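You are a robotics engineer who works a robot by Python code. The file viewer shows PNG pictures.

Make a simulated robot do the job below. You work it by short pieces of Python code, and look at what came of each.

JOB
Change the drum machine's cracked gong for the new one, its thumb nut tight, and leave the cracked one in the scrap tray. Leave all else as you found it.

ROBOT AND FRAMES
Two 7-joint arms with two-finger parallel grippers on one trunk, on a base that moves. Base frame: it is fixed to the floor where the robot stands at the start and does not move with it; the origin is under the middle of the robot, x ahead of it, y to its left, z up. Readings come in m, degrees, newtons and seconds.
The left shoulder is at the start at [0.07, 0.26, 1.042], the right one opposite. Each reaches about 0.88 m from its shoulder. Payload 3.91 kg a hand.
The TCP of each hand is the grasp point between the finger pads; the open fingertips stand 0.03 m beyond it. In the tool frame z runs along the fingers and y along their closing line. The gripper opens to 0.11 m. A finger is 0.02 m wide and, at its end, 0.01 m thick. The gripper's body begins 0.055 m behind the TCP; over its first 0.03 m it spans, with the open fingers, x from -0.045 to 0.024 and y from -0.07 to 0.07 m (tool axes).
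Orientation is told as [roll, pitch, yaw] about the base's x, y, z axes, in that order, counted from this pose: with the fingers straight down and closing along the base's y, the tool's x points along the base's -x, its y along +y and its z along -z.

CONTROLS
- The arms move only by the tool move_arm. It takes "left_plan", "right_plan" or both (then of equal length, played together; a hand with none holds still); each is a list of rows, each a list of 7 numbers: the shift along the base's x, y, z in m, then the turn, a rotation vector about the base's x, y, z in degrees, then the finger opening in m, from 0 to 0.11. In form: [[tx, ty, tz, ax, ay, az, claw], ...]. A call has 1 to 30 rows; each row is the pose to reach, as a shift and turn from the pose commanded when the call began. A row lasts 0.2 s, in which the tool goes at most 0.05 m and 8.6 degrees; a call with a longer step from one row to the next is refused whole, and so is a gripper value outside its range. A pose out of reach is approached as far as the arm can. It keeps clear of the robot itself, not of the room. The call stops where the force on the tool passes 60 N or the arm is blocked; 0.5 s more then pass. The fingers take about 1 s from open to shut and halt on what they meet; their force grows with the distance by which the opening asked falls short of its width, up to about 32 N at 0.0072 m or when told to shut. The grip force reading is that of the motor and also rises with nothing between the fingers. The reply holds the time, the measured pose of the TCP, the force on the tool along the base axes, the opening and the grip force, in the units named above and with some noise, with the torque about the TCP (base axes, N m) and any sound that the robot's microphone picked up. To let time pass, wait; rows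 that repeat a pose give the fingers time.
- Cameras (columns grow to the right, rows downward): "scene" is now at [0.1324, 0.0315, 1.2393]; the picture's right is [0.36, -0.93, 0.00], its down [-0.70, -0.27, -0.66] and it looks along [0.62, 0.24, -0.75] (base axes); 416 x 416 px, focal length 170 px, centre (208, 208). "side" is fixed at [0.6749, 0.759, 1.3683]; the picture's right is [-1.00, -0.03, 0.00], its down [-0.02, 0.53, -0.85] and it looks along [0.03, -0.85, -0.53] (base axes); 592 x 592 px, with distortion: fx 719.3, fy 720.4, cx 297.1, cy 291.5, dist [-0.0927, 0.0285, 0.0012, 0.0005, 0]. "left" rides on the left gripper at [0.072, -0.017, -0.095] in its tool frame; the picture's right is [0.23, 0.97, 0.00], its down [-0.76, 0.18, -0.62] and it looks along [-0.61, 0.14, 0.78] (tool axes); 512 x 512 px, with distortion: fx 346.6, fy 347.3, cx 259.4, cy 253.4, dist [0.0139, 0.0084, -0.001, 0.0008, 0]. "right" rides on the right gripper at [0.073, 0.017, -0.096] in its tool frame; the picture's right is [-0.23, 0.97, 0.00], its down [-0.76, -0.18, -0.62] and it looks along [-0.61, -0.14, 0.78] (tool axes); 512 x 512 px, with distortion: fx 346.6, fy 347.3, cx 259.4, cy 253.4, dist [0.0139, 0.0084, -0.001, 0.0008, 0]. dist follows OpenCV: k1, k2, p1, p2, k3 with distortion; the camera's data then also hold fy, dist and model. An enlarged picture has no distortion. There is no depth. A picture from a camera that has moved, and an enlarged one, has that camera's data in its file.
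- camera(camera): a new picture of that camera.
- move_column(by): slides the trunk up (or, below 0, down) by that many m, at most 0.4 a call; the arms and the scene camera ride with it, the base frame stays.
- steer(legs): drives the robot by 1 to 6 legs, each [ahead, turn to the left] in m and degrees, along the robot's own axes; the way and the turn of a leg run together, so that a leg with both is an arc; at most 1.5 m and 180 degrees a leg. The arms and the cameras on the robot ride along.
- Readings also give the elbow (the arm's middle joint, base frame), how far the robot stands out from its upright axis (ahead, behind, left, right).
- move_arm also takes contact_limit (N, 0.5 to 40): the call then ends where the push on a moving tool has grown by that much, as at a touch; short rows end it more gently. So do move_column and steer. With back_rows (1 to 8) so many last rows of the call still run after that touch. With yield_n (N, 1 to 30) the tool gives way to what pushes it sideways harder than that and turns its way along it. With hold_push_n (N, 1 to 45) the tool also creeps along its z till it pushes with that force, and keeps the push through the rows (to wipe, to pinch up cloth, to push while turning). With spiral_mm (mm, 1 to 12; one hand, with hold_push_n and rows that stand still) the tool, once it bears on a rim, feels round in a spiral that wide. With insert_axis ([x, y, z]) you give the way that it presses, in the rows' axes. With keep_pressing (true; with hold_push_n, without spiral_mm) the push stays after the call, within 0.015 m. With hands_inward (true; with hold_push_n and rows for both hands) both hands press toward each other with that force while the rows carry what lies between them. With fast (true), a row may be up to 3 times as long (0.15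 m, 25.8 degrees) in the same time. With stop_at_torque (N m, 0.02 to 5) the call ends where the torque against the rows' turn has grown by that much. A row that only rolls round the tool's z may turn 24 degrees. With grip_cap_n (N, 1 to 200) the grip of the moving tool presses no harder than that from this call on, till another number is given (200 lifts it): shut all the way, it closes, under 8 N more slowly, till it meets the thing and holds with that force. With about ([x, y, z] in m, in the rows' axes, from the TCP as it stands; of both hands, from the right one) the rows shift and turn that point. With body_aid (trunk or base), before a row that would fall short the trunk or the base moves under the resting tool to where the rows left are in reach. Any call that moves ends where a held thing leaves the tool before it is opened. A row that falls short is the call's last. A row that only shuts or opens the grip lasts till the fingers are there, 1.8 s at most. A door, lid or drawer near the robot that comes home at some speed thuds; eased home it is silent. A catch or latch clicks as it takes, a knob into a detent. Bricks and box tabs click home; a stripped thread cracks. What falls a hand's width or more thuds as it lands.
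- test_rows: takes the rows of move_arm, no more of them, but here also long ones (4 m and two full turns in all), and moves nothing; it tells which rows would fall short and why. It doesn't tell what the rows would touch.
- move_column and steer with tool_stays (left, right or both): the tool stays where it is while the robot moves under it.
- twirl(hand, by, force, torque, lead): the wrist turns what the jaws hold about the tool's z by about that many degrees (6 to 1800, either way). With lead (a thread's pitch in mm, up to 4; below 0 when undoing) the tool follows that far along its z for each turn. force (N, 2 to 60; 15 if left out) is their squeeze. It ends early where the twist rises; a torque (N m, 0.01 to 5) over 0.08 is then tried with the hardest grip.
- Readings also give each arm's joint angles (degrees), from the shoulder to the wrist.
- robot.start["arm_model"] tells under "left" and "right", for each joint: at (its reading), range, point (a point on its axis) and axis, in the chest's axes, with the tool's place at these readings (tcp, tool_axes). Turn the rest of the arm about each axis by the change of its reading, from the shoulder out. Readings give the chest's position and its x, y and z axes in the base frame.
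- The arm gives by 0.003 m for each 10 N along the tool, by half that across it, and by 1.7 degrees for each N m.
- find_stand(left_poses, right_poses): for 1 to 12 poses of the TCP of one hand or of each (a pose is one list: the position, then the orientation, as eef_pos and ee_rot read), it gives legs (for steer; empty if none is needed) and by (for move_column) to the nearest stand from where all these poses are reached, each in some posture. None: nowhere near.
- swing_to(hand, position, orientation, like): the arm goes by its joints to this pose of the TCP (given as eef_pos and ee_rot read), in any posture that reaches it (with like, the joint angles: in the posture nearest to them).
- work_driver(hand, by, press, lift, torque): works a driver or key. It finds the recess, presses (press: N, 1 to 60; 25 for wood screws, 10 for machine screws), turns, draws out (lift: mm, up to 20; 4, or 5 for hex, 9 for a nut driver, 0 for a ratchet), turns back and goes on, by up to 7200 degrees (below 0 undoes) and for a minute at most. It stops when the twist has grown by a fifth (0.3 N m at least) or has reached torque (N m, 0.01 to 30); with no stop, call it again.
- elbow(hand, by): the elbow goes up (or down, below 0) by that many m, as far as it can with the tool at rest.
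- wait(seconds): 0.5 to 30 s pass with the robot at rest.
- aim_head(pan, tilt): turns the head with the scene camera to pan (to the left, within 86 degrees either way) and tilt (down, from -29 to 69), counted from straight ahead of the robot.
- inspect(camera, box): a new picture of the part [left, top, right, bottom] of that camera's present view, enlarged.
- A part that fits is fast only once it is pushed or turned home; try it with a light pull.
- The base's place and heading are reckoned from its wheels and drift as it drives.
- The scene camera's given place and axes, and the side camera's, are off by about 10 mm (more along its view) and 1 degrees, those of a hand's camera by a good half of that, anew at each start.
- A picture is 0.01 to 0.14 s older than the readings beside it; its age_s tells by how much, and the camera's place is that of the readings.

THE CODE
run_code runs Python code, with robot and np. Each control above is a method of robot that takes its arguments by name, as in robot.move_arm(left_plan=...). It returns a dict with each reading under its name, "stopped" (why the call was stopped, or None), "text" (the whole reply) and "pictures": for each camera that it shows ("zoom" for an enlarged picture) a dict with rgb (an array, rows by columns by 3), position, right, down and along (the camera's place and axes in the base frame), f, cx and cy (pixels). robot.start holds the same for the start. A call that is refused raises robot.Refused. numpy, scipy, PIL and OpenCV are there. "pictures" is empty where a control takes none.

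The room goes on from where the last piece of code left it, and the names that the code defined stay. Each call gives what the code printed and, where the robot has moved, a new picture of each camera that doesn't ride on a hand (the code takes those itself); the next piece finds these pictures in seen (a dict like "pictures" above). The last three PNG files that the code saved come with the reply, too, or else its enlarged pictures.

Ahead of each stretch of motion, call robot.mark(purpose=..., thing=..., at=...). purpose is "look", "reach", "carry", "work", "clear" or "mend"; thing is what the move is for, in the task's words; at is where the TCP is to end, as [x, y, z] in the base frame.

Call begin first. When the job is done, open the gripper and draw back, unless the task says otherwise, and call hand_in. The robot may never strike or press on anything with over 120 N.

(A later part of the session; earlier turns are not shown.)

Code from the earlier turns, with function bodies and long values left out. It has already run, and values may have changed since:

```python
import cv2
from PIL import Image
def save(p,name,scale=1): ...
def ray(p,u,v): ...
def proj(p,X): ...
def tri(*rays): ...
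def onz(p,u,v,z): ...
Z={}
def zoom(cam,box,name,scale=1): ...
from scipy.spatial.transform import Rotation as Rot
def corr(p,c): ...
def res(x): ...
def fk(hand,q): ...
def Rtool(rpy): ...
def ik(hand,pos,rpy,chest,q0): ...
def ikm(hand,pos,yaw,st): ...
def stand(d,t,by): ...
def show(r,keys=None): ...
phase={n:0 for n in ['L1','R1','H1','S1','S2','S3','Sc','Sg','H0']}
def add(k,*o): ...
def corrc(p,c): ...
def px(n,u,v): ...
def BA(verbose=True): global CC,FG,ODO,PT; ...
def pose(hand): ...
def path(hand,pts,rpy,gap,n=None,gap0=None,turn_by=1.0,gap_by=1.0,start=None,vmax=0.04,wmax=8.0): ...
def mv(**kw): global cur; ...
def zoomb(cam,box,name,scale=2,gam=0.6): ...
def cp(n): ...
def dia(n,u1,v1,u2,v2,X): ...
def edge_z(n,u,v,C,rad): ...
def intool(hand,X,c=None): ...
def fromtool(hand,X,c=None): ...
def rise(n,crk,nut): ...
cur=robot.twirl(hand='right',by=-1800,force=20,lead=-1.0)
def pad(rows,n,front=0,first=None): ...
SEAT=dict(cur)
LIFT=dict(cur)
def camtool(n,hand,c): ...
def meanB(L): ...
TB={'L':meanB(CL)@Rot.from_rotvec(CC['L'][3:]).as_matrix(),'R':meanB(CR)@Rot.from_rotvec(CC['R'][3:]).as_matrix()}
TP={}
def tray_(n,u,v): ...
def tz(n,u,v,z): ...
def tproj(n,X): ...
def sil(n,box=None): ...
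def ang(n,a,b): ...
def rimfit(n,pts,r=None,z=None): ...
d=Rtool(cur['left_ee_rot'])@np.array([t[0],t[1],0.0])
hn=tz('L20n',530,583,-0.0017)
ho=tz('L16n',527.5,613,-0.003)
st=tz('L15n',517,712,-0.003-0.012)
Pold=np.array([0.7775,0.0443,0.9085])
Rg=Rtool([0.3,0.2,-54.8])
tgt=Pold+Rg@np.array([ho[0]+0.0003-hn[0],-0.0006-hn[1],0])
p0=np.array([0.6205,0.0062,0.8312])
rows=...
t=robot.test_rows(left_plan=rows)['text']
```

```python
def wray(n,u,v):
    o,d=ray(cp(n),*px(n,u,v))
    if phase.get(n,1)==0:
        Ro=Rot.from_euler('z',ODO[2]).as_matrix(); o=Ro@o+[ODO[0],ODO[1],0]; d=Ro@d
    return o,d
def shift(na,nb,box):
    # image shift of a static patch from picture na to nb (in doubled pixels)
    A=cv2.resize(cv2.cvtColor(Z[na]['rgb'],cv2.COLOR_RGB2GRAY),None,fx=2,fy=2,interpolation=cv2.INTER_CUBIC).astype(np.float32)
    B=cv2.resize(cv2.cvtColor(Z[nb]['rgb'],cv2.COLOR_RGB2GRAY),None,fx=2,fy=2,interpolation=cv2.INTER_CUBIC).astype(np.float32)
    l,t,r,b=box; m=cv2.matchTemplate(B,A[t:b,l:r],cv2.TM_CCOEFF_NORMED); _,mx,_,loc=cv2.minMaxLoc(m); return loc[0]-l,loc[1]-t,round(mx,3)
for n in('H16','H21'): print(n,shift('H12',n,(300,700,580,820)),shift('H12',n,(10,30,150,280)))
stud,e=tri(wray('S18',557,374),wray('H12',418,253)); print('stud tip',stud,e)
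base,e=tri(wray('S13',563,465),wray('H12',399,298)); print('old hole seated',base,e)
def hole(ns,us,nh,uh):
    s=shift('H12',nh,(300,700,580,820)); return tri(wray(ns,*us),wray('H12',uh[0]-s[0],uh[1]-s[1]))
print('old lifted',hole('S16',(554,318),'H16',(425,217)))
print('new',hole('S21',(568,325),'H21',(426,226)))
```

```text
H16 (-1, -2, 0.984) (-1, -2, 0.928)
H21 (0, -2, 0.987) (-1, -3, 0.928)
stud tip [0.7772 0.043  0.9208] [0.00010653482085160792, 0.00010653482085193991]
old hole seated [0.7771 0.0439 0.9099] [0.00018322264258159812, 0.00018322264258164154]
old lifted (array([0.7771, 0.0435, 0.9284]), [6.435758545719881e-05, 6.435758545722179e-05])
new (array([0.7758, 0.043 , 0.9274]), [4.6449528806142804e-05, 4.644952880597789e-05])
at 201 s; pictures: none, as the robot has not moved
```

```python
robot.mark(purpose='carry',thing="new gong",at=[0.778,0.043,0.9105])
dx,dy=0.0013,0.0002
rows=[[dx,dy,z,0,0,0,0.0] for z in(-0.001,-0.0035,-0.006,-0.009,-0.013,-0.016,-0.018,-0.020,-0.022)]
mv(left_plan=rows,contact_limit=4)
zoomb('scene',[240,160,290,210],'H22',2)
zoomb('left',[170,140,370,340],'L22n')
zoomb('side',[170,250,280,360],'S22',2); phase['S22']=0
```

```text
stopped: stopped in row 9 (left hand): the force on the tool changed by as much as was asked; the commanded pose now lies on the row's line, as far along as the tool got
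time_s: 203.7
left_eef_pos: [0.7782, 0.0431, 0.9115]
left_ee_rot: [0.2, 0.2, -54.6]
left_contact_force: [0.2, -0.5, -2.1]
left_wrist_torque: [0.0, -0.02, 0.01]
left_finger_gap: 0.0553
left_gripper_force: 18.3
left_joint angles: [121.2, -9.4, -127.4, 68.4, -60.7, 43.6, 111.4]
left_elbow: [0.5782, 0.1994, 1.2197]
left joints allow a turn about the tool's z of: [300.0, -70.0]
chest position: [0.1945, 0.0063, 1.0439]
stopped in row 9 (left hand): the force on the tool changed by as much as was asked; the commanded pose now lies on the row's line, as far along as the tool got
at 204 s; pictures: scene, side, H22.png, L22n.png, S22.png
```

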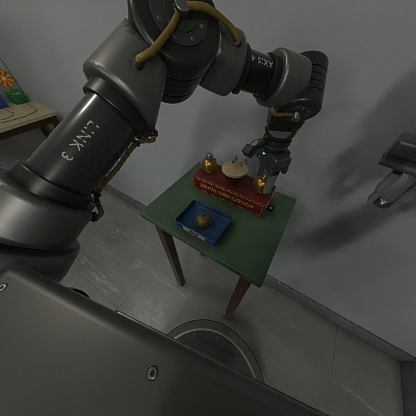

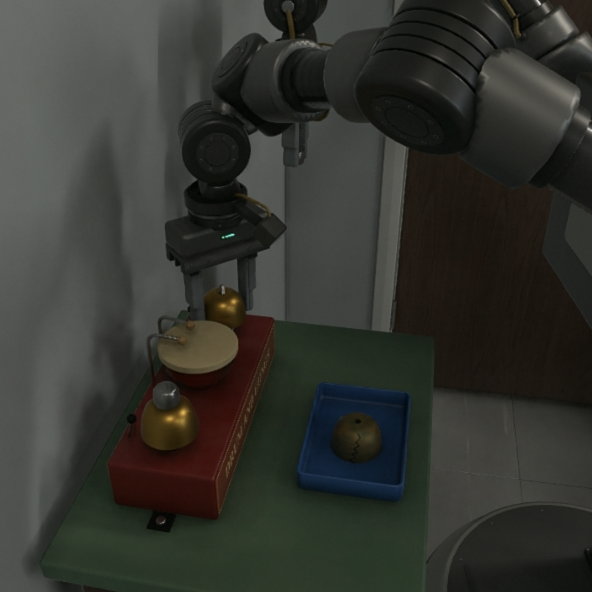

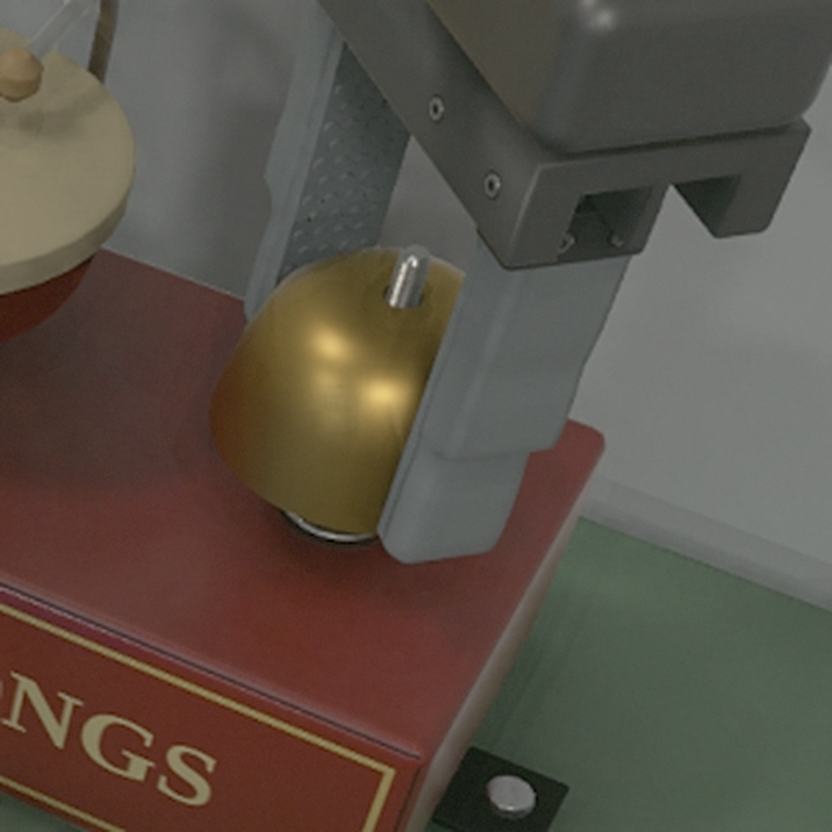

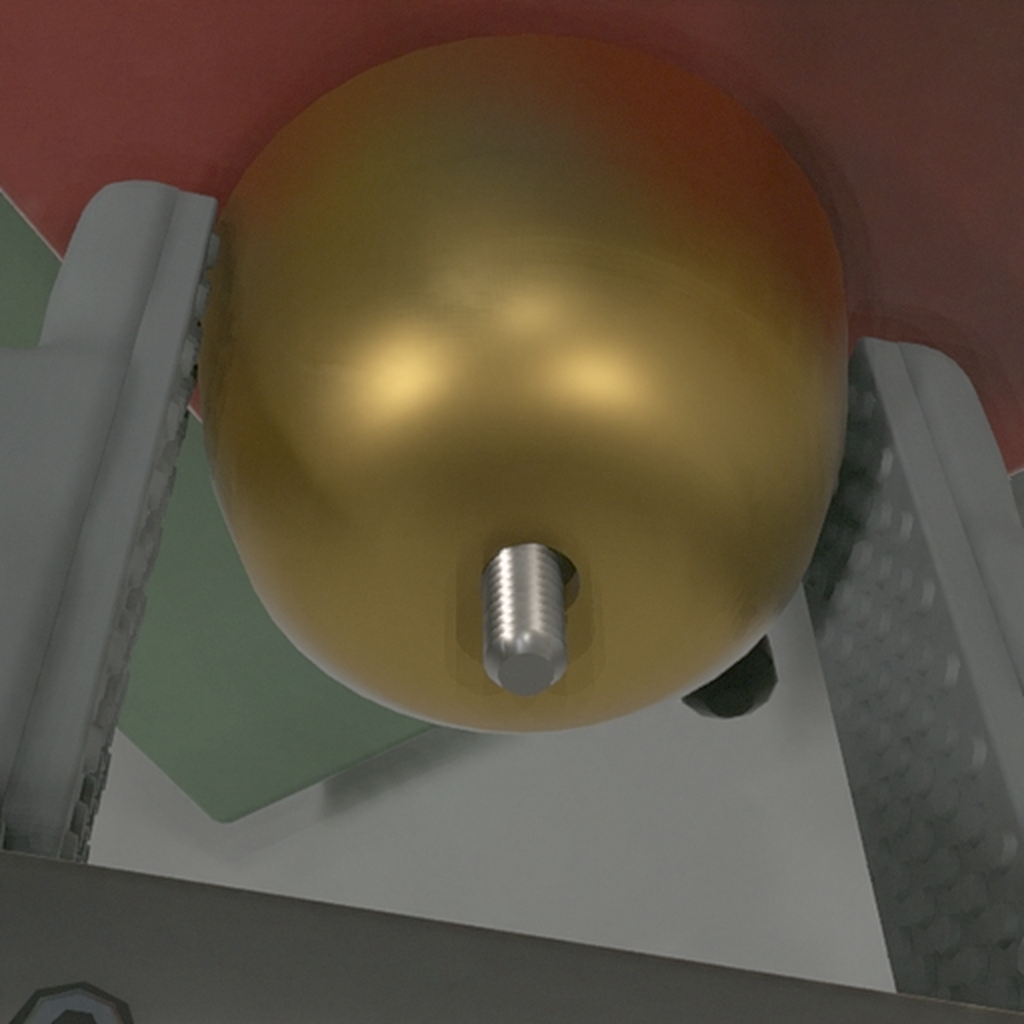

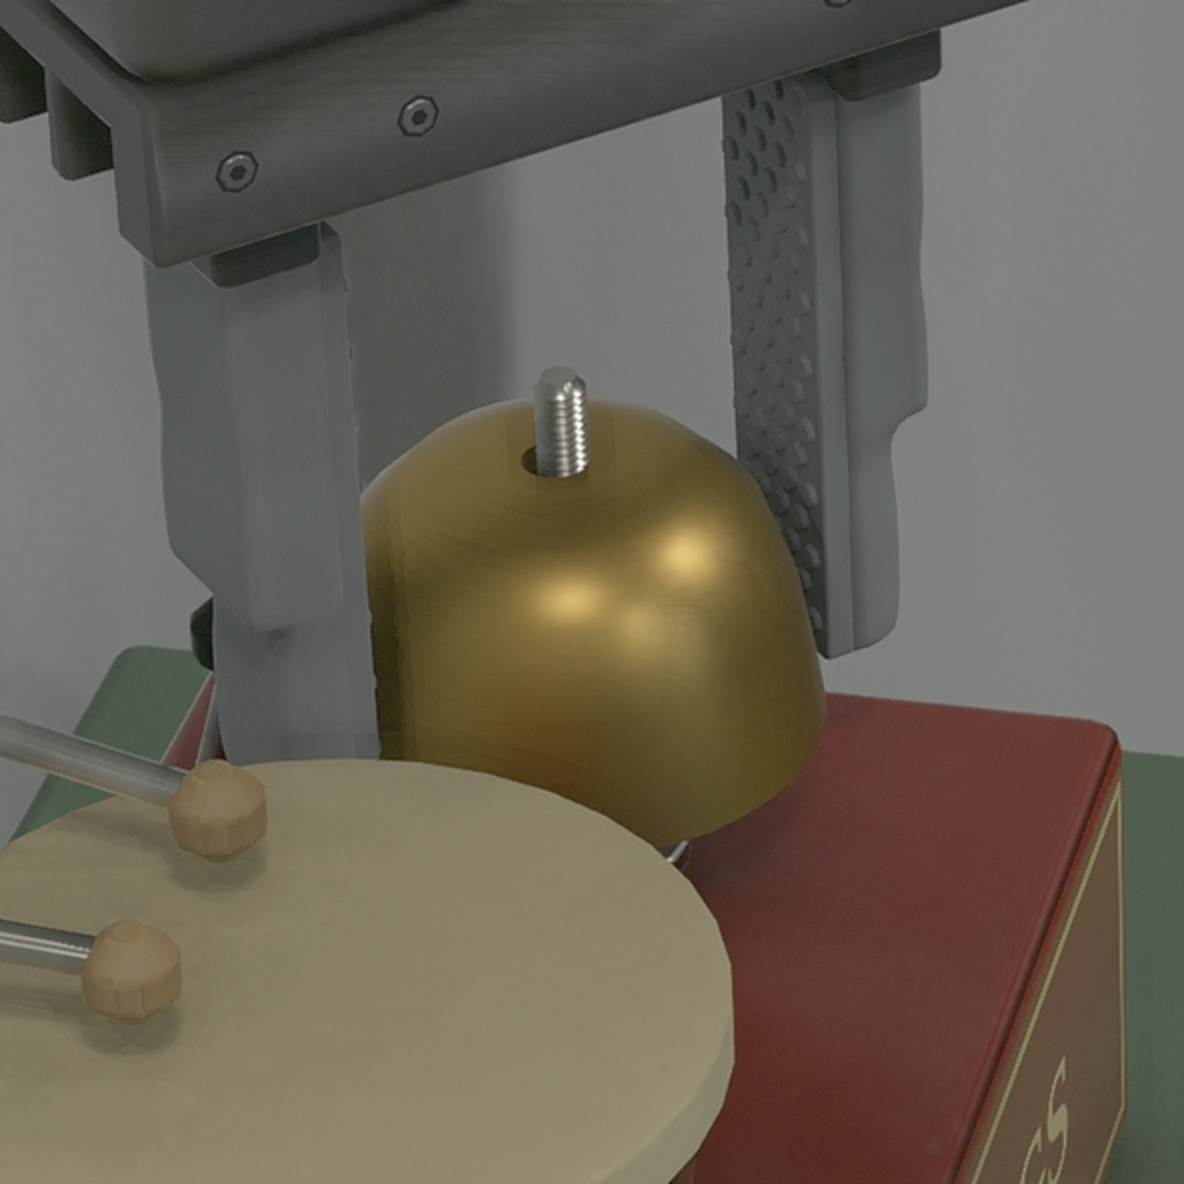

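```python
pL,_=pose('left'); pR,_=pose('right')
ll=path('left',[[pL[0],pL[1],0.962],[0.755,0.075,1.005],[0.67,0.2,1.045],[0.59,0.33,1.06]],[0,0,-25],0.068,gap0=0.068,n=15)
TN=np.array([0.7776,0.0437,0.963])
rr=path('right',[[0.755,-0.03,1.005],[TN[0]-0.001,TN[1]-0.004,0.978],TN],[0.1,0.1,-22],0.0,gap0=0.0,n=13)
n=20; ll=pad(ll,n); rr=pad(rr,n,7,[0,0,0,0,0,0,0.0])
print(np.array(ll)[:8,:3]+pL)
print(np.linalg.norm((np.array(ll)[:,:3]+pL-np.array(rr)[:,:3]-pR)[:,:2],axis=1))
t=robot.test_rows(left_plan=ll,right_plan=rr)['text']; print(t)
if 'every row' in t:
    robot.mark(purpose='clear',thing="new gong",at=[float(pL[0]),float(pL[1]),0.962])
    mv(left_plan=[[0,0,0,0,0,0,0.068]])
    robot.mark(purpose='carry',thing="thumb nut",at=[0.7776,0.0437,0.949])
    mv(left_plan=ll,right_plan=rr)
    zoomb('scene',[240,160,290,210],'H23',2)
    zoomb('right',[170,110,330,270],'R23n')
    zoomb('side',[170,250,280,360],'S23',2); phase['S23']=0
```

```text
[[0.7782 0.0431 0.918 ]
 [0.7782 0.0431 0.9364]
 [0.7782 0.0432 0.9636]
 [0.7661 0.0597 0.9924]
 [0.7488 0.0837 1.0102]
 [0.7309 0.1094 1.022 ]
 [0.7114 0.1378 1.0314]
 [0.6914 0.1675 1.0388]]
[0.2579 0.2579 0.2579 0.2703 0.2899 0.3127 0.3396 0.3641 0.38   0.3883
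 0.3972 0.4082 0.4155 0.4126 0.3991 0.3789 0.3591 0.3465 0.343  0.3423]
every row is in reach
stopped: None
time_s: 204.5
left_eef_pos: [0.7784, 0.043, 0.9115]
left_ee_rot: [0.2, 0.2, -54.6]
left_contact_force: [-0.3, 0.2, -0.3]
left_mean force: [-0.05, 0.01, -0.7]
left_wrist_torque: [0.02, 0.02, -0.01]
left_finger_gap: 0.068
left_gripper_force: 0.0
left_joint angles: [121.2, -9.4, -127.5, 68.4, -60.7, 43.6, 111.3]
left_elbow: [0.5782, 0.1994, 1.2197]
left joints allow a turn about the tool's z of: [300.0, -70.0]
chest position: [0.1944, 0.0063, 1.044]
stopped: None
time_s: 209.0
left_eef_pos: [0.5885, 0.333, 1.0585]
left_ee_rot: [0.2, -0.1, -25.1]
left_contact_force: [1.1, 0.0, 0.0]
left_wrist_torque: [-0.01, 0.0, 0.0]
left_finger_gap: 0.068
left_gripper_force: 0.0
left_joint angles: [153.8, 38.4, -125.5, 117.8, -77.4, 45.3, 130.8]
left_elbow: [0.3918, 0.4902, 1.3164]
right_eef_pos: [0.776, 0.0456, 0.9632]
right_ee_rot: [0.1, 0.2, -21.9]
right_contact_force: [-0.4, -0.1, 0.2]
right_wrist_torque: [0.0, -0.04, 0.0]
right_finger_gap: 0.0244
right_gripper_force: 18.7
right_joint angles: [127.8, -13.3, -133.2, 65.1, -55.0, 54.4, -163.8]
right_elbow: [0.5693, -0.1274, 1.2512]
left joints allow a turn about the tool's z of: [300.0, -40.0]
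right joints allow a turn about the tool's z of: [350.0, -20.0]
chest position: [0.1943, 0.0068, 1.0448]
at 209 s; pictures: scene, side, H23.png, R23n.png, S23.png
```

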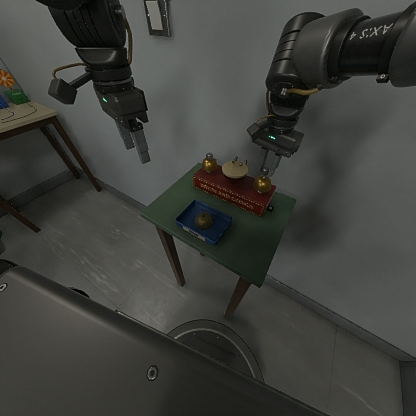

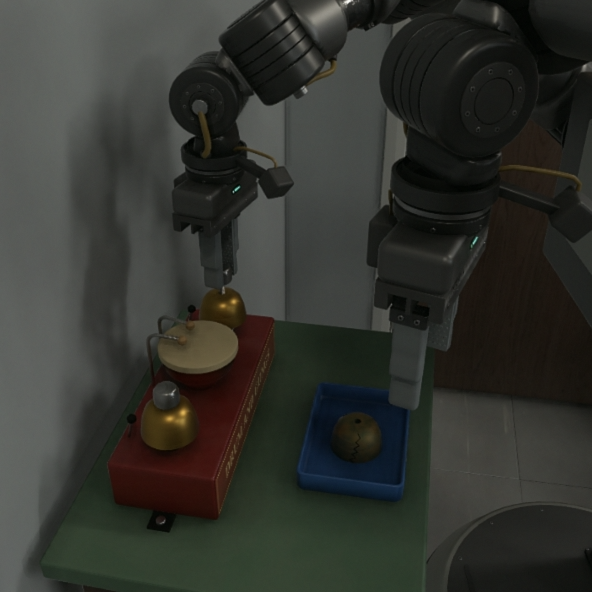

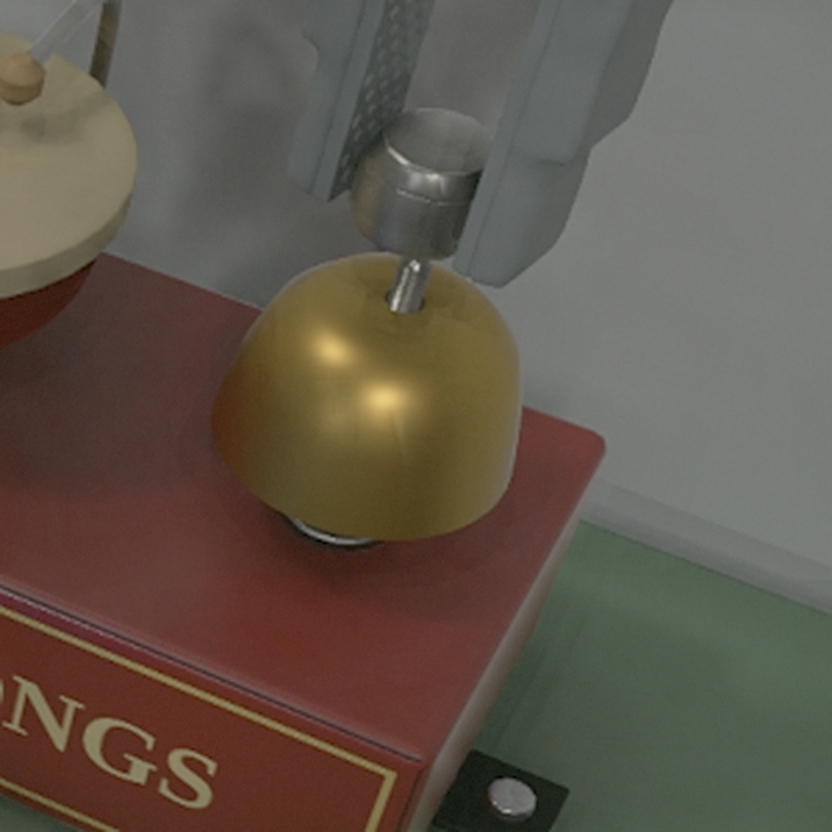

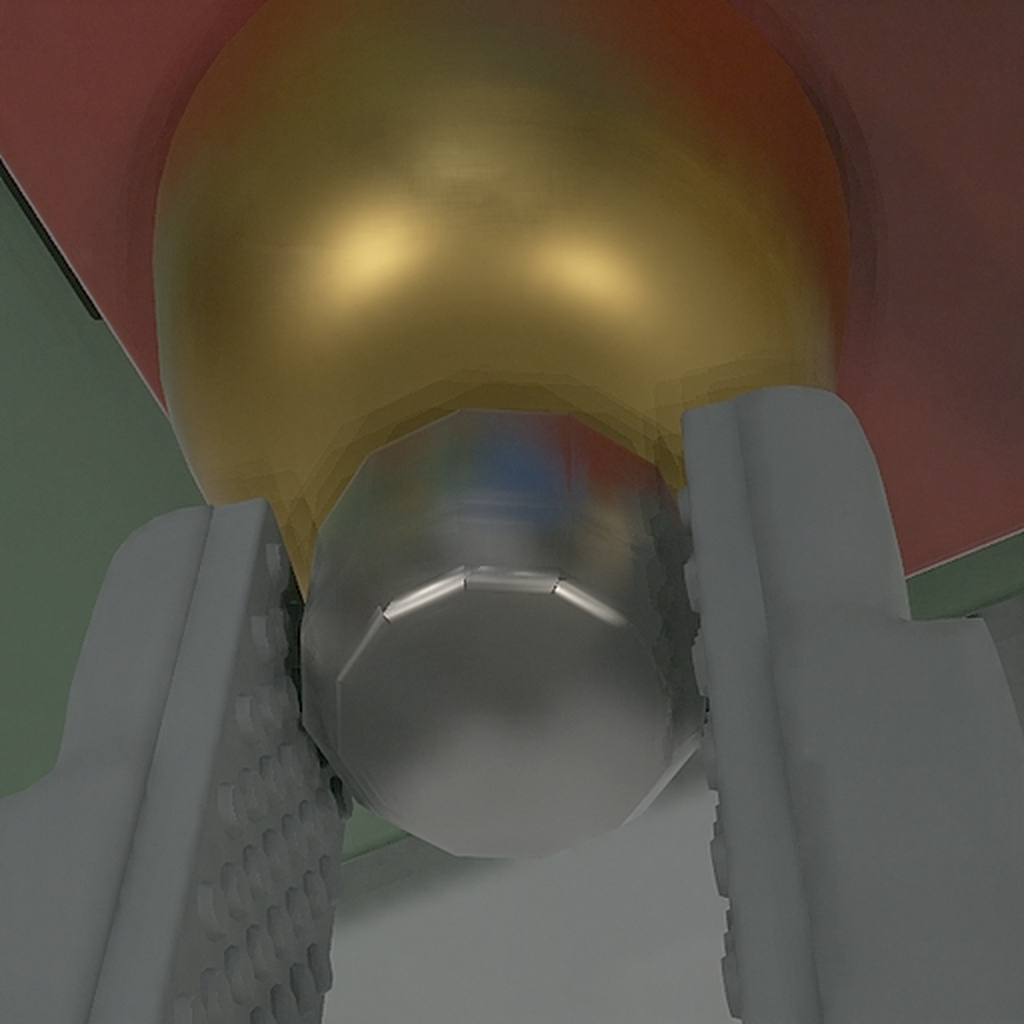

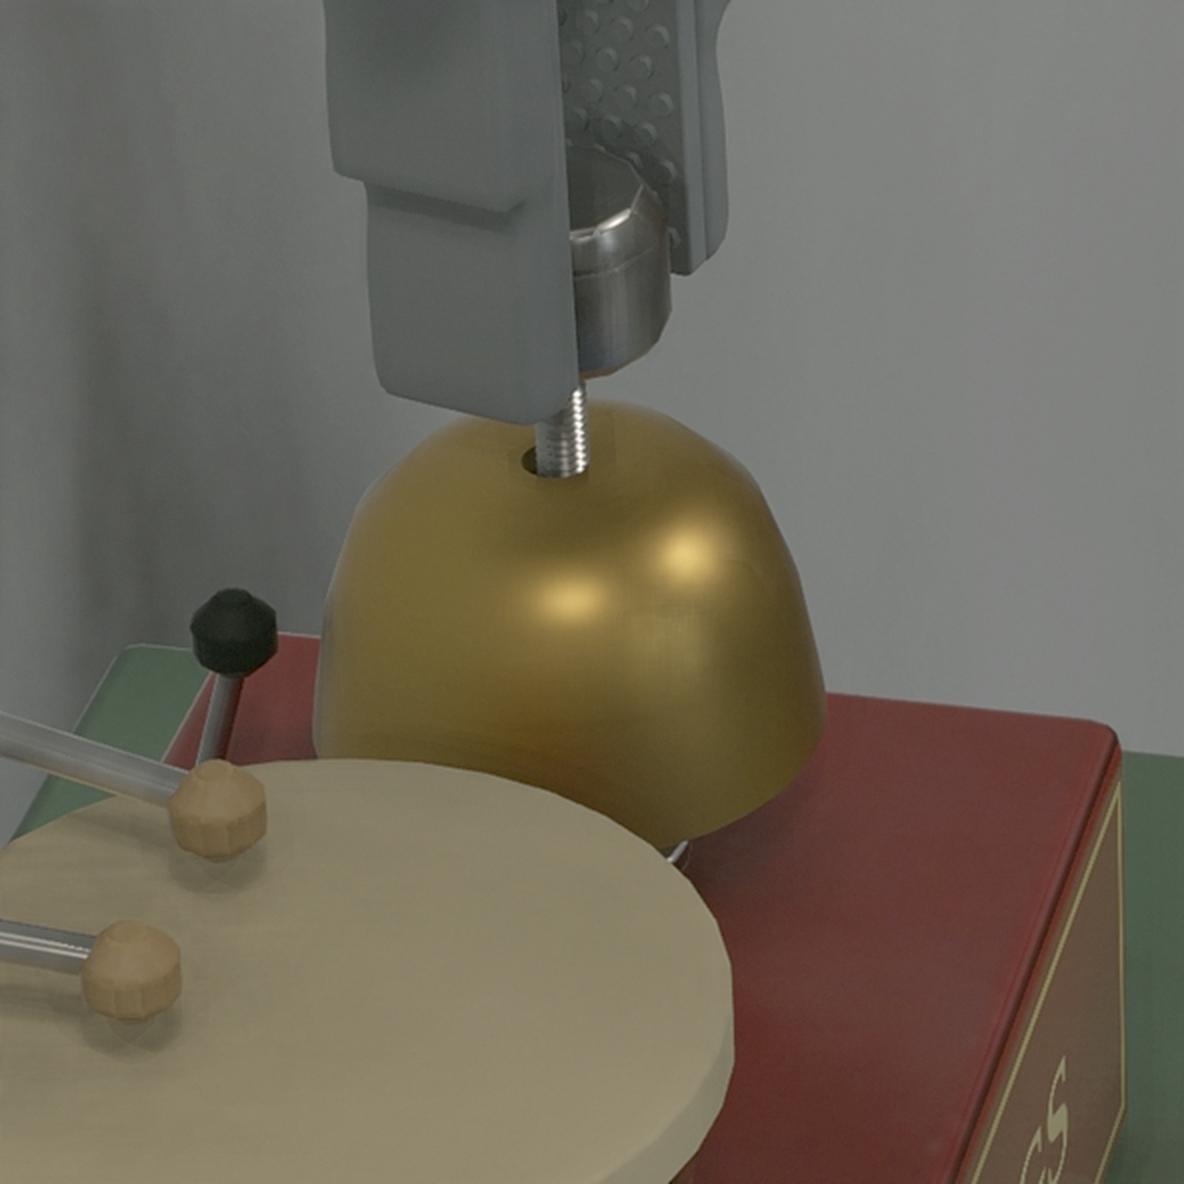

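```python
s=shift('H12','H23',(300,700,580,820)); print(s)
nt,e=tri(wray('S23',555,193),wray('H12',438-s[0],140-s[1])); print('nut top now',nt,e)
s8=shift('H12','H9',(300,700,580,820)); 
nt0,e=tri(wray('Sc',279,108),wray('H12',434-s8[0],204-s8[1]));
o,d=wray('H12',434-s8[0],204-s8[1]); print('nut on stud by head (x fixed)',o+d*(0.7772-o[0])/d[0])
o,d=wray('Sc',279,108); print('nut tight by side (y fixed)',o+d*(0.0432-o[1])/d[1])
print('stud',stud)
# hand camera: gong centre against the held nut
print('held nut',tz('R23n',505,722,0.0168))
print('cam pos now',Z['R23n']['position'],'at seat',Z['R10n']['position'])
for n,c in(('R23n',cur),('R10n',SEAT),('R11n',SEAT),('R12n',LIFT)):
    q=cp(n); B=np.stack([q['right'],q['down'],q['along']],1); Rt=B@TB['R'].T
    print(n,q['position']+Rt@(tz('R23n',505,722,0.0168)-TP['R']))
```

```text
(0, 2, 0.989)
nut top now [0.7761 0.0458 0.9458] [0.00017823704044434352, 0.00017823704044427925]
nut on stud by head (x fixed) [0.7772 0.043  0.9318]
nut tight by side (y fixed) [0.7768 0.0432 0.9275]
stud [0.7772 0.043  0.9208]
held nut [-0.001  -0.0003  0.0168]
cam pos now [0.7158 0.0882 1.0603] at seat [0.7154 0.0842 1.0446]
R23n [0.7769 0.0453 0.9463]
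R10n [0.7781 0.0438 0.9305]
R11n [0.7775 0.0431 0.9317]
R12n [0.7787 0.0426 0.9523]
at 209 s; pictures: none, as the robot has not moved
```

```python
robot.mark(purpose='carry',thing="thumb nut",at=[0.7772,0.0432,0.949])
dx,dy=0.0009,-0.0024
rows=[[dx,dy,z,0,0,0,0.0] for z in(-0.002,-0.005,-0.008,-0.011,-0.013,-0.015,-0.017,-0.019)]
mv(right_plan=rows,contact_limit=4)
zoomb('scene',[240,160,290,210],'H24',2)
zoomb('right',[170,110,330,270],'R24n')
zoomb('side',[170,250,280,360],'S24',2); phase['S24']=0
```

```text
stopped: stopped in row 5 (right hand): the force on the tool changed by as much as was asked; the commanded pose now lies on the row's line, as far along as the tool got
time_s: 210.4
right_eef_pos: [0.7781, 0.0403, 0.9569]
right_ee_rot: [0.1, 0.3, -21.9]
right_contact_force: [-0.6, 0.0, 0.4]
right_wrist_torque: [0.01, 0.01, 0.0]
right_finger_gap: 0.0244
right_gripper_force: 19.0
right_joint angles: [127.2, -12.6, -133.1, 66.1, -54.7, 53.2, -163.6]
right_elbow: [0.5737, -0.132, 1.2484]
right joints allow a turn about the tool's z of: [350.0, -20.0]
chest position: [0.1941, 0.0067, 1.0447]
stopped in row 5 (right hand): the force on the tool changed by as much as was asked; the commanded pose now lies on the row's line, as far along as the tool got
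at 210 s; pictures: scene, side, H24.png, R24n.png, S24.png
```

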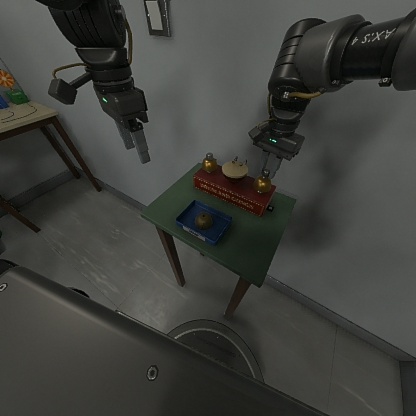

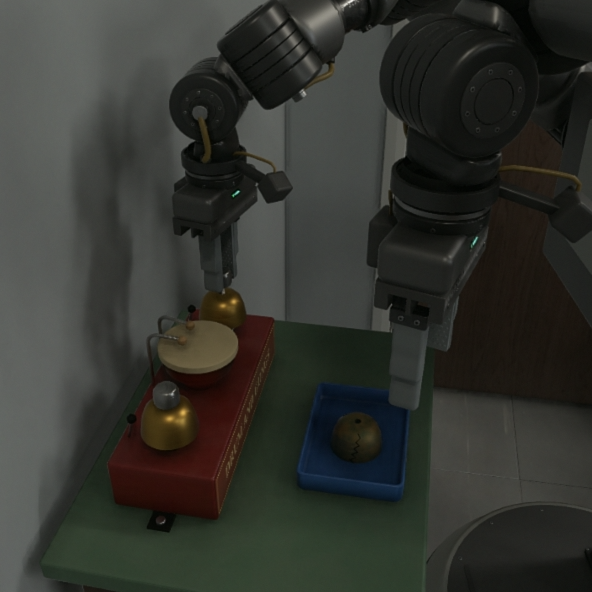

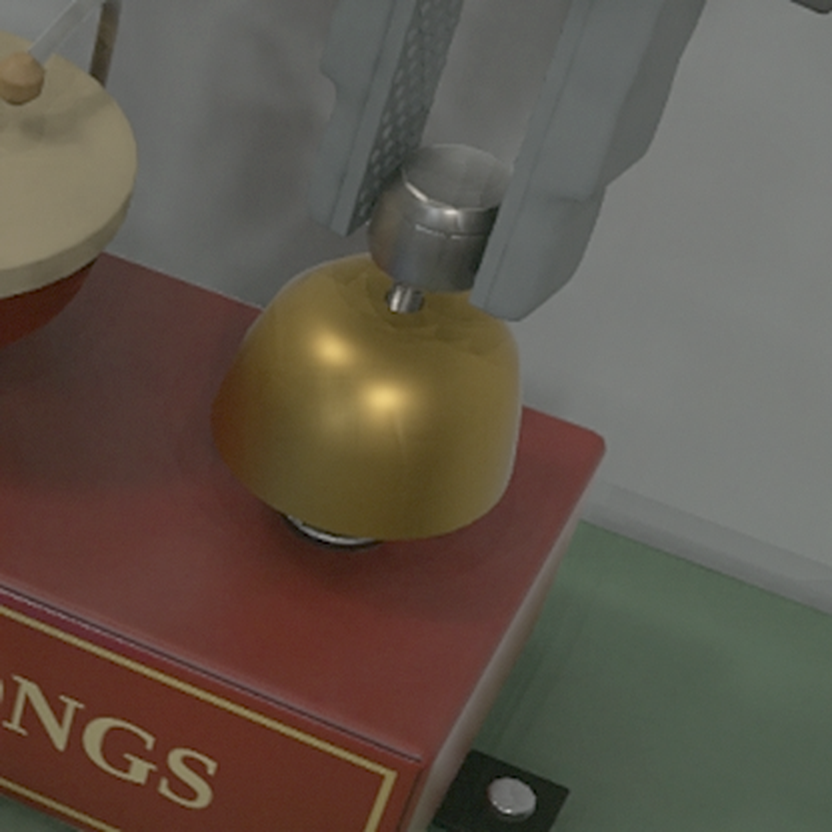

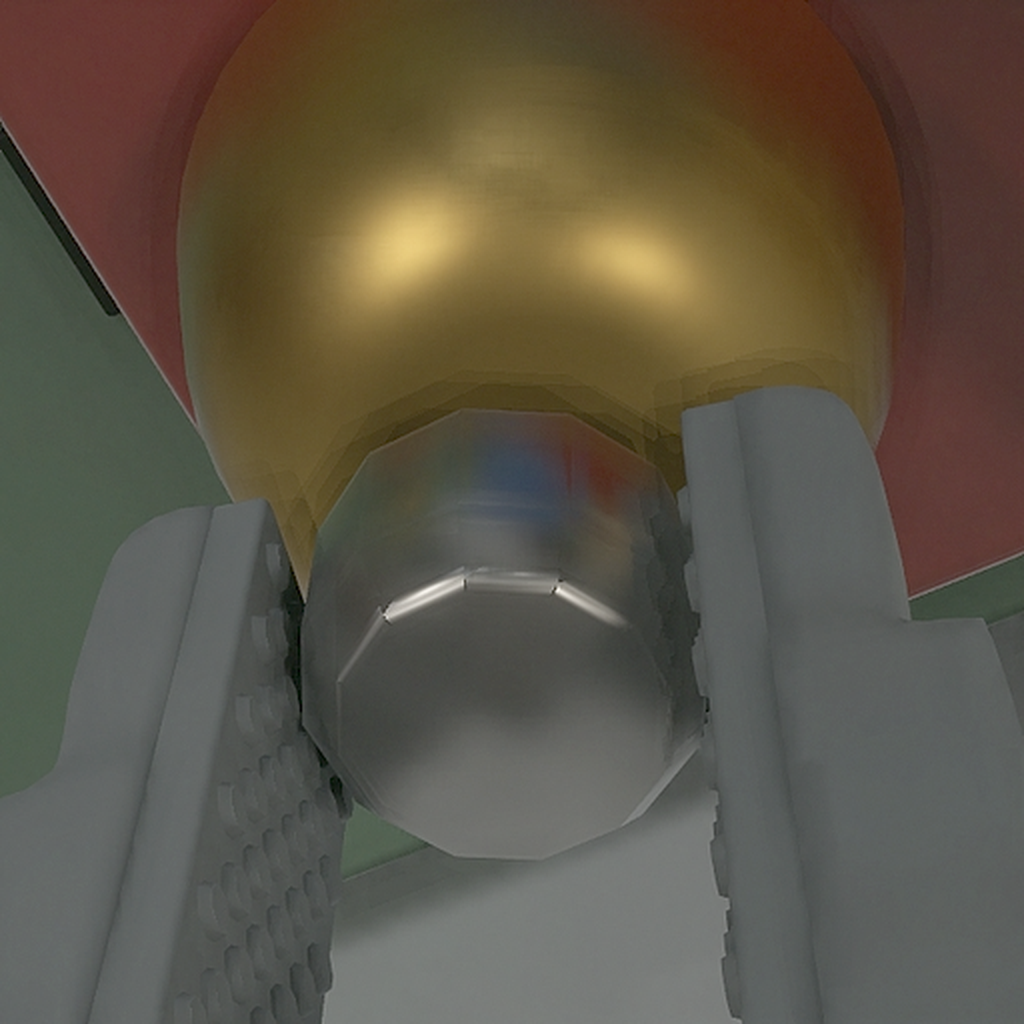

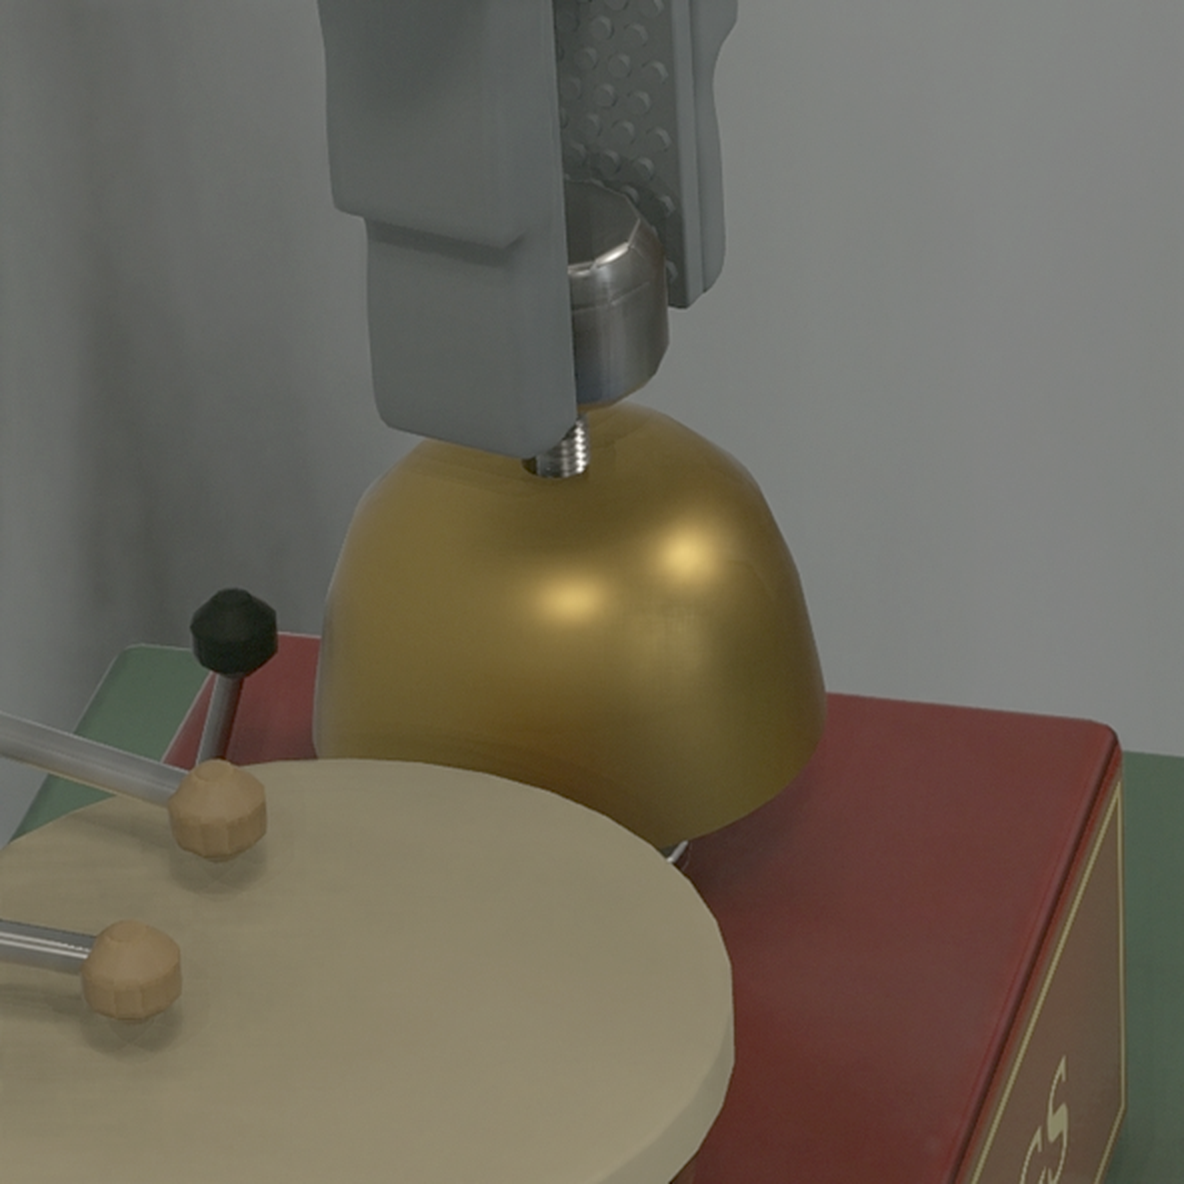

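```python
s=shift('H12','H24',(300,700,580,820)); print(s)
nt,e=tri(wray('S24',552,227),wray('H12',459-s[0],177-s[1])); print('nut top now',nt,e)
def nut_by_cam(n):
    q=cp(n); B=np.stack([q['right'],q['down'],q['along']],1); Rt=B@TB['R'].T
    return q['position']+Rt@(tz('R23n',505,722,0.0168)-TP['R'])
print(nut_by_cam('R24n'))
```

```text
(0, 2, 0.983)
nut top now [0.7774 0.0405 0.9385] [0.0002630008603801704, 0.0002630008603801385]
[0.7782 0.0404 0.9373]
at 210 s; pictures: none, as the robot has not moved
```

```python
robot.mark(purpose='mend',thing="thumb nut",at=[0.7775,0.0431,0.949])
dx,dy=-0.0003,0.0026
rows=[[dx,dy,z,0,0,0,0.0] for z in(0.0006,0.0,-0.0015,-0.003,-0.005,-0.007,-0.009,-0.011,-0.013)]
mv(right_plan=rows,contact_limit=4)
zoomb('scene',[240,160,290,210],'H25',2)
zoomb('right',[170,110,330,270],'R25n')
zoomb('side',[170,250,280,360],'S25',2); phase['S25']=0
print(nut_by_cam('R25n'))
```

```text
stopped: stopped in row 5 (right hand): the force on the tool changed by as much as was asked; the commanded pose now lies on the row's line, as far along as the tool got
time_s: 212.0
right_eef_pos: [0.7766, 0.043, 0.9547]
right_ee_rot: [0.1, 0.2, -21.9]
right_contact_force: [-0.2, -0.8, 0.6]
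right_wrist_torque: [-0.01, 0.01, 0.01]
right_finger_gap: 0.0244
right_gripper_force: 19.3
right_joint angles: [127.2, -13.0, -133.1, 65.8, -54.6, 53.3, -163.3]
right_elbow: [0.5732, -0.1286, 1.2491]
right joints allow a turn about the tool's z of: [350.0, -20.0]
chest position: [0.194, 0.0067, 1.0448]
stopped in row 5 (right hand): the force on the tool changed by as much as was asked; the commanded pose now lies on the row's line, as far along as the tool got
[0.7769 0.0436 0.9374]
at 212 s; pictures: scene, side, H25.png, R25n.png, S25.png
```

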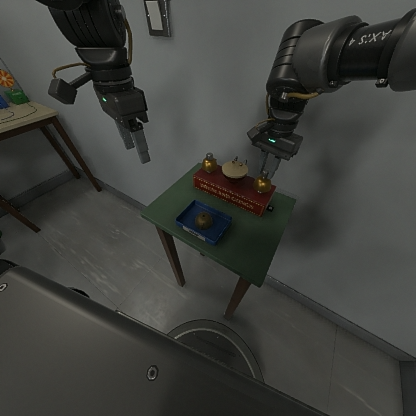

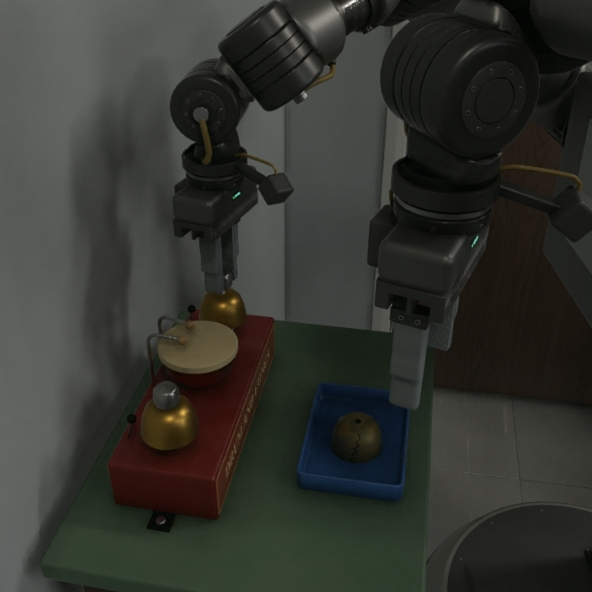

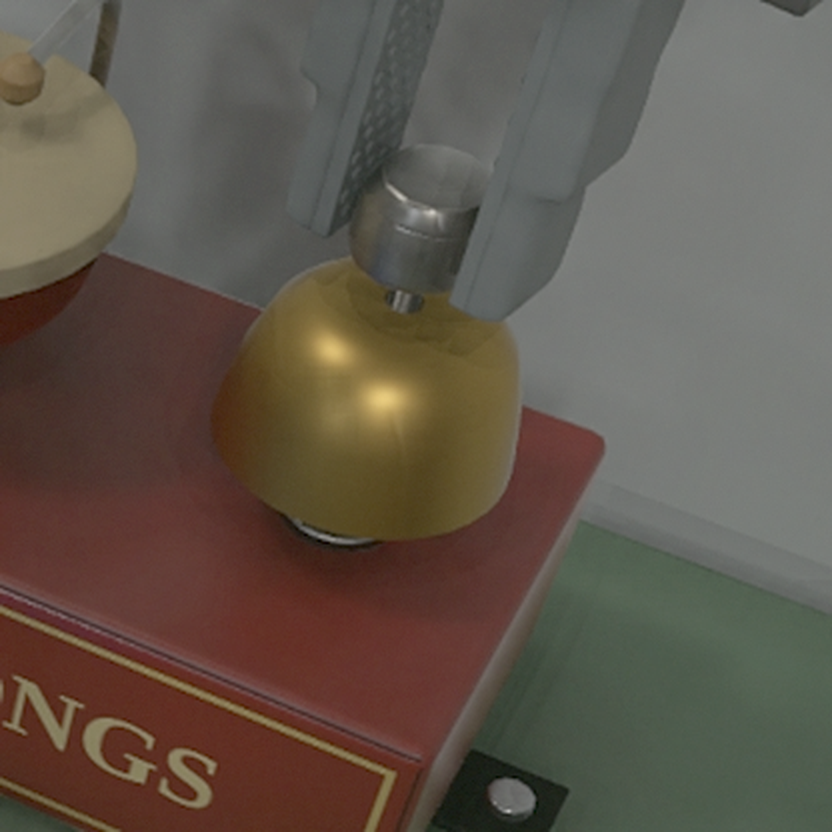

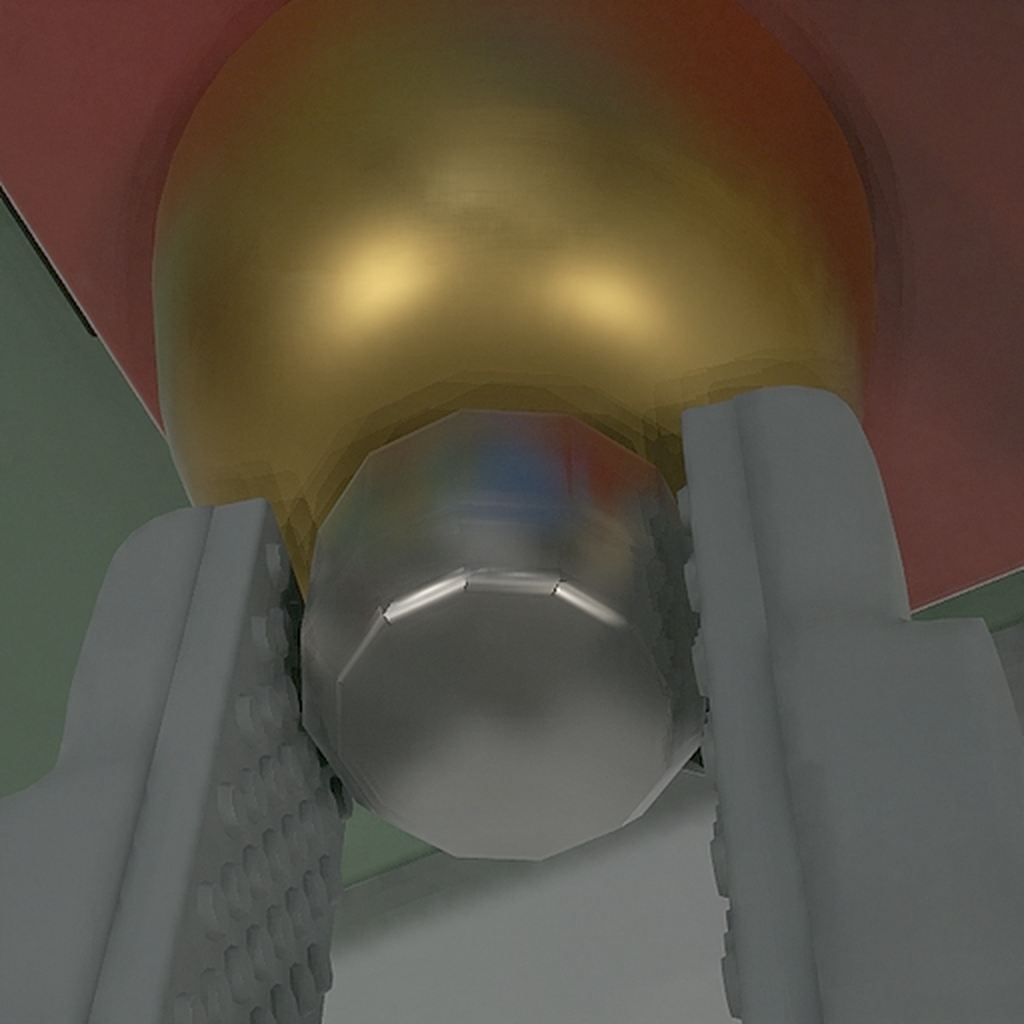

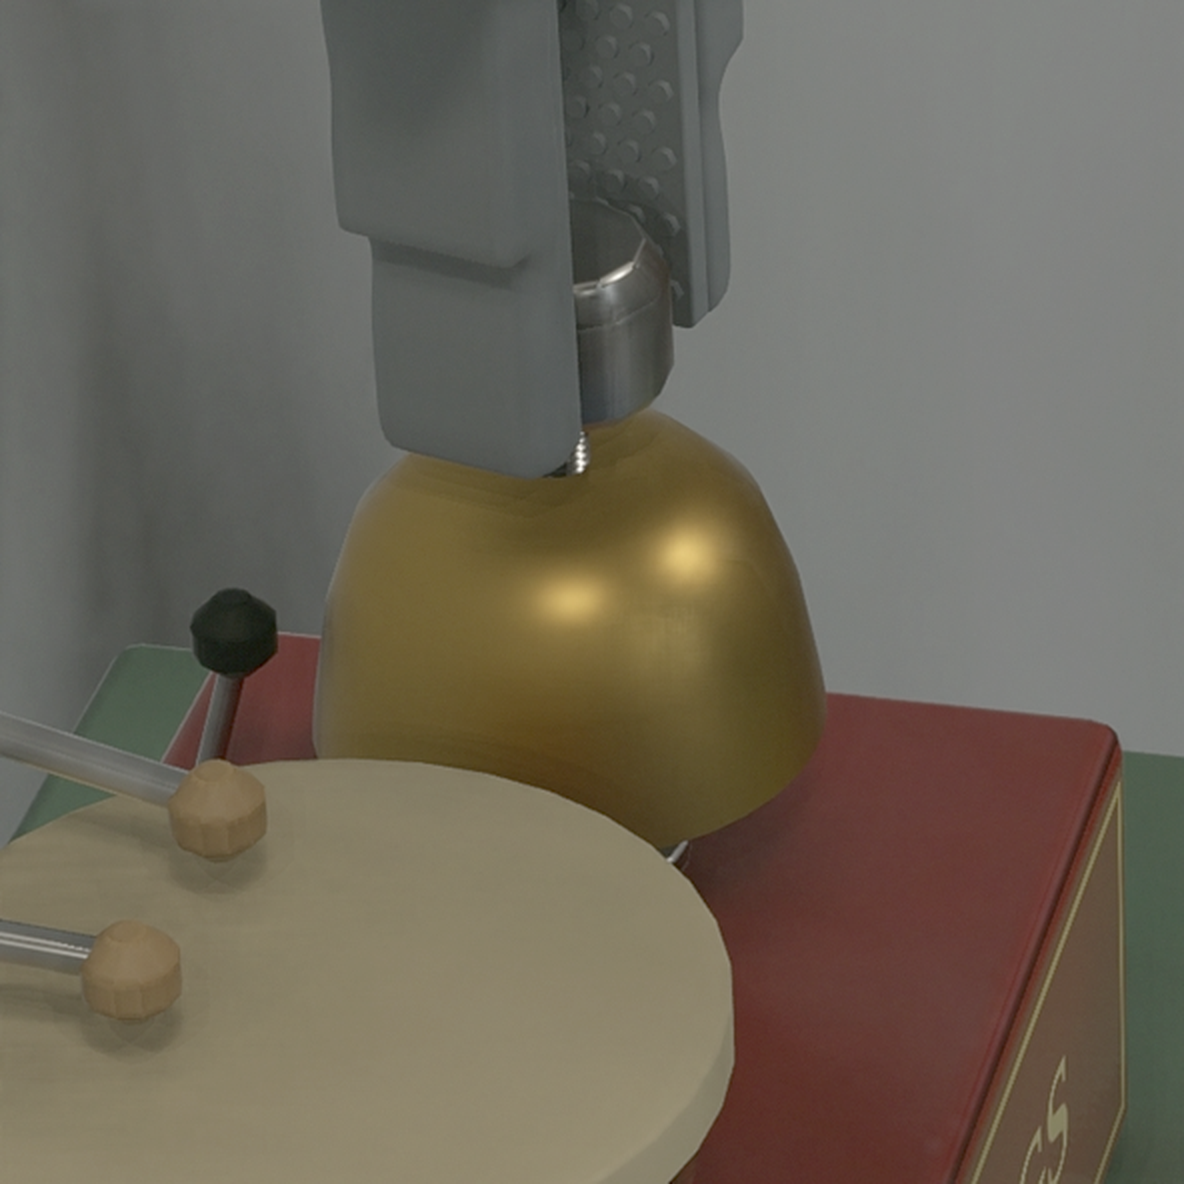

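```python
s=shift('H12','H25',(300,700,580,820))
nt,e=tri(wray('S25',558,245),wray('H12',438-s[0],177-s[1])); print('nut top now',nt,e)
s7=shift('H12','H7',(300,700,580,820)); o,d=wray('H12',443-s7[0],177-s7[1]); print('H7',o+d*(0.7772-o[0])/d[0])
dx,dy=np.array([0.7771,0.0431])-nt[:2]; print(dx,dy)
robot.mark(purpose='work',thing="thumb nut",at=[0.7772,0.0430,0.949])
mv(right_plan=[[dx,dy,0,0,0,0,0.0]]*7,hold_push_n=6)
zoomb('scene',[240,160,290,210],'H26',2)
zoomb('right',[170,110,330,270],'R26n')
zoomb('side',[170,250,280,360],'S26',2); phase['S26']=0
print(nut_by_cam('R26n'))
```

```text
nut top now [0.7763 0.0439 0.9382] [0.00021966051869520007, 0.0002196605186954691]
H7 [0.7772 0.043  0.9375]
0.0007508299792041706 -0.0008138471886753457
stopped: None
time_s: 213.6
right_eef_pos: [0.7778, 0.0432, 0.9483]
right_ee_rot: [0.1, 0.2, -21.9]
right_contact_force: [-0.4, 0.6, 7.2]
right_mean force: [-0.72, 0.09, 3.07]
right_wrist_torque: [-0.01, 0.06, 0.01]
right_finger_gap: 0.0244
right_gripper_force: 18.5
right_joint angles: [126.5, -12.7, -133.0, 66.3, -54.3, 52.3, -163.0]
right_elbow: [0.5773, -0.128, 1.2446]
right joints allow a turn about the tool's z of: [350.0, -20.0]
chest position: [0.192, 0.0053, 1.0441]
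[0.7776 0.0431 0.931 ]
at 214 s; pictures: scene, side, H26.png, R26n.png, S26.png
```

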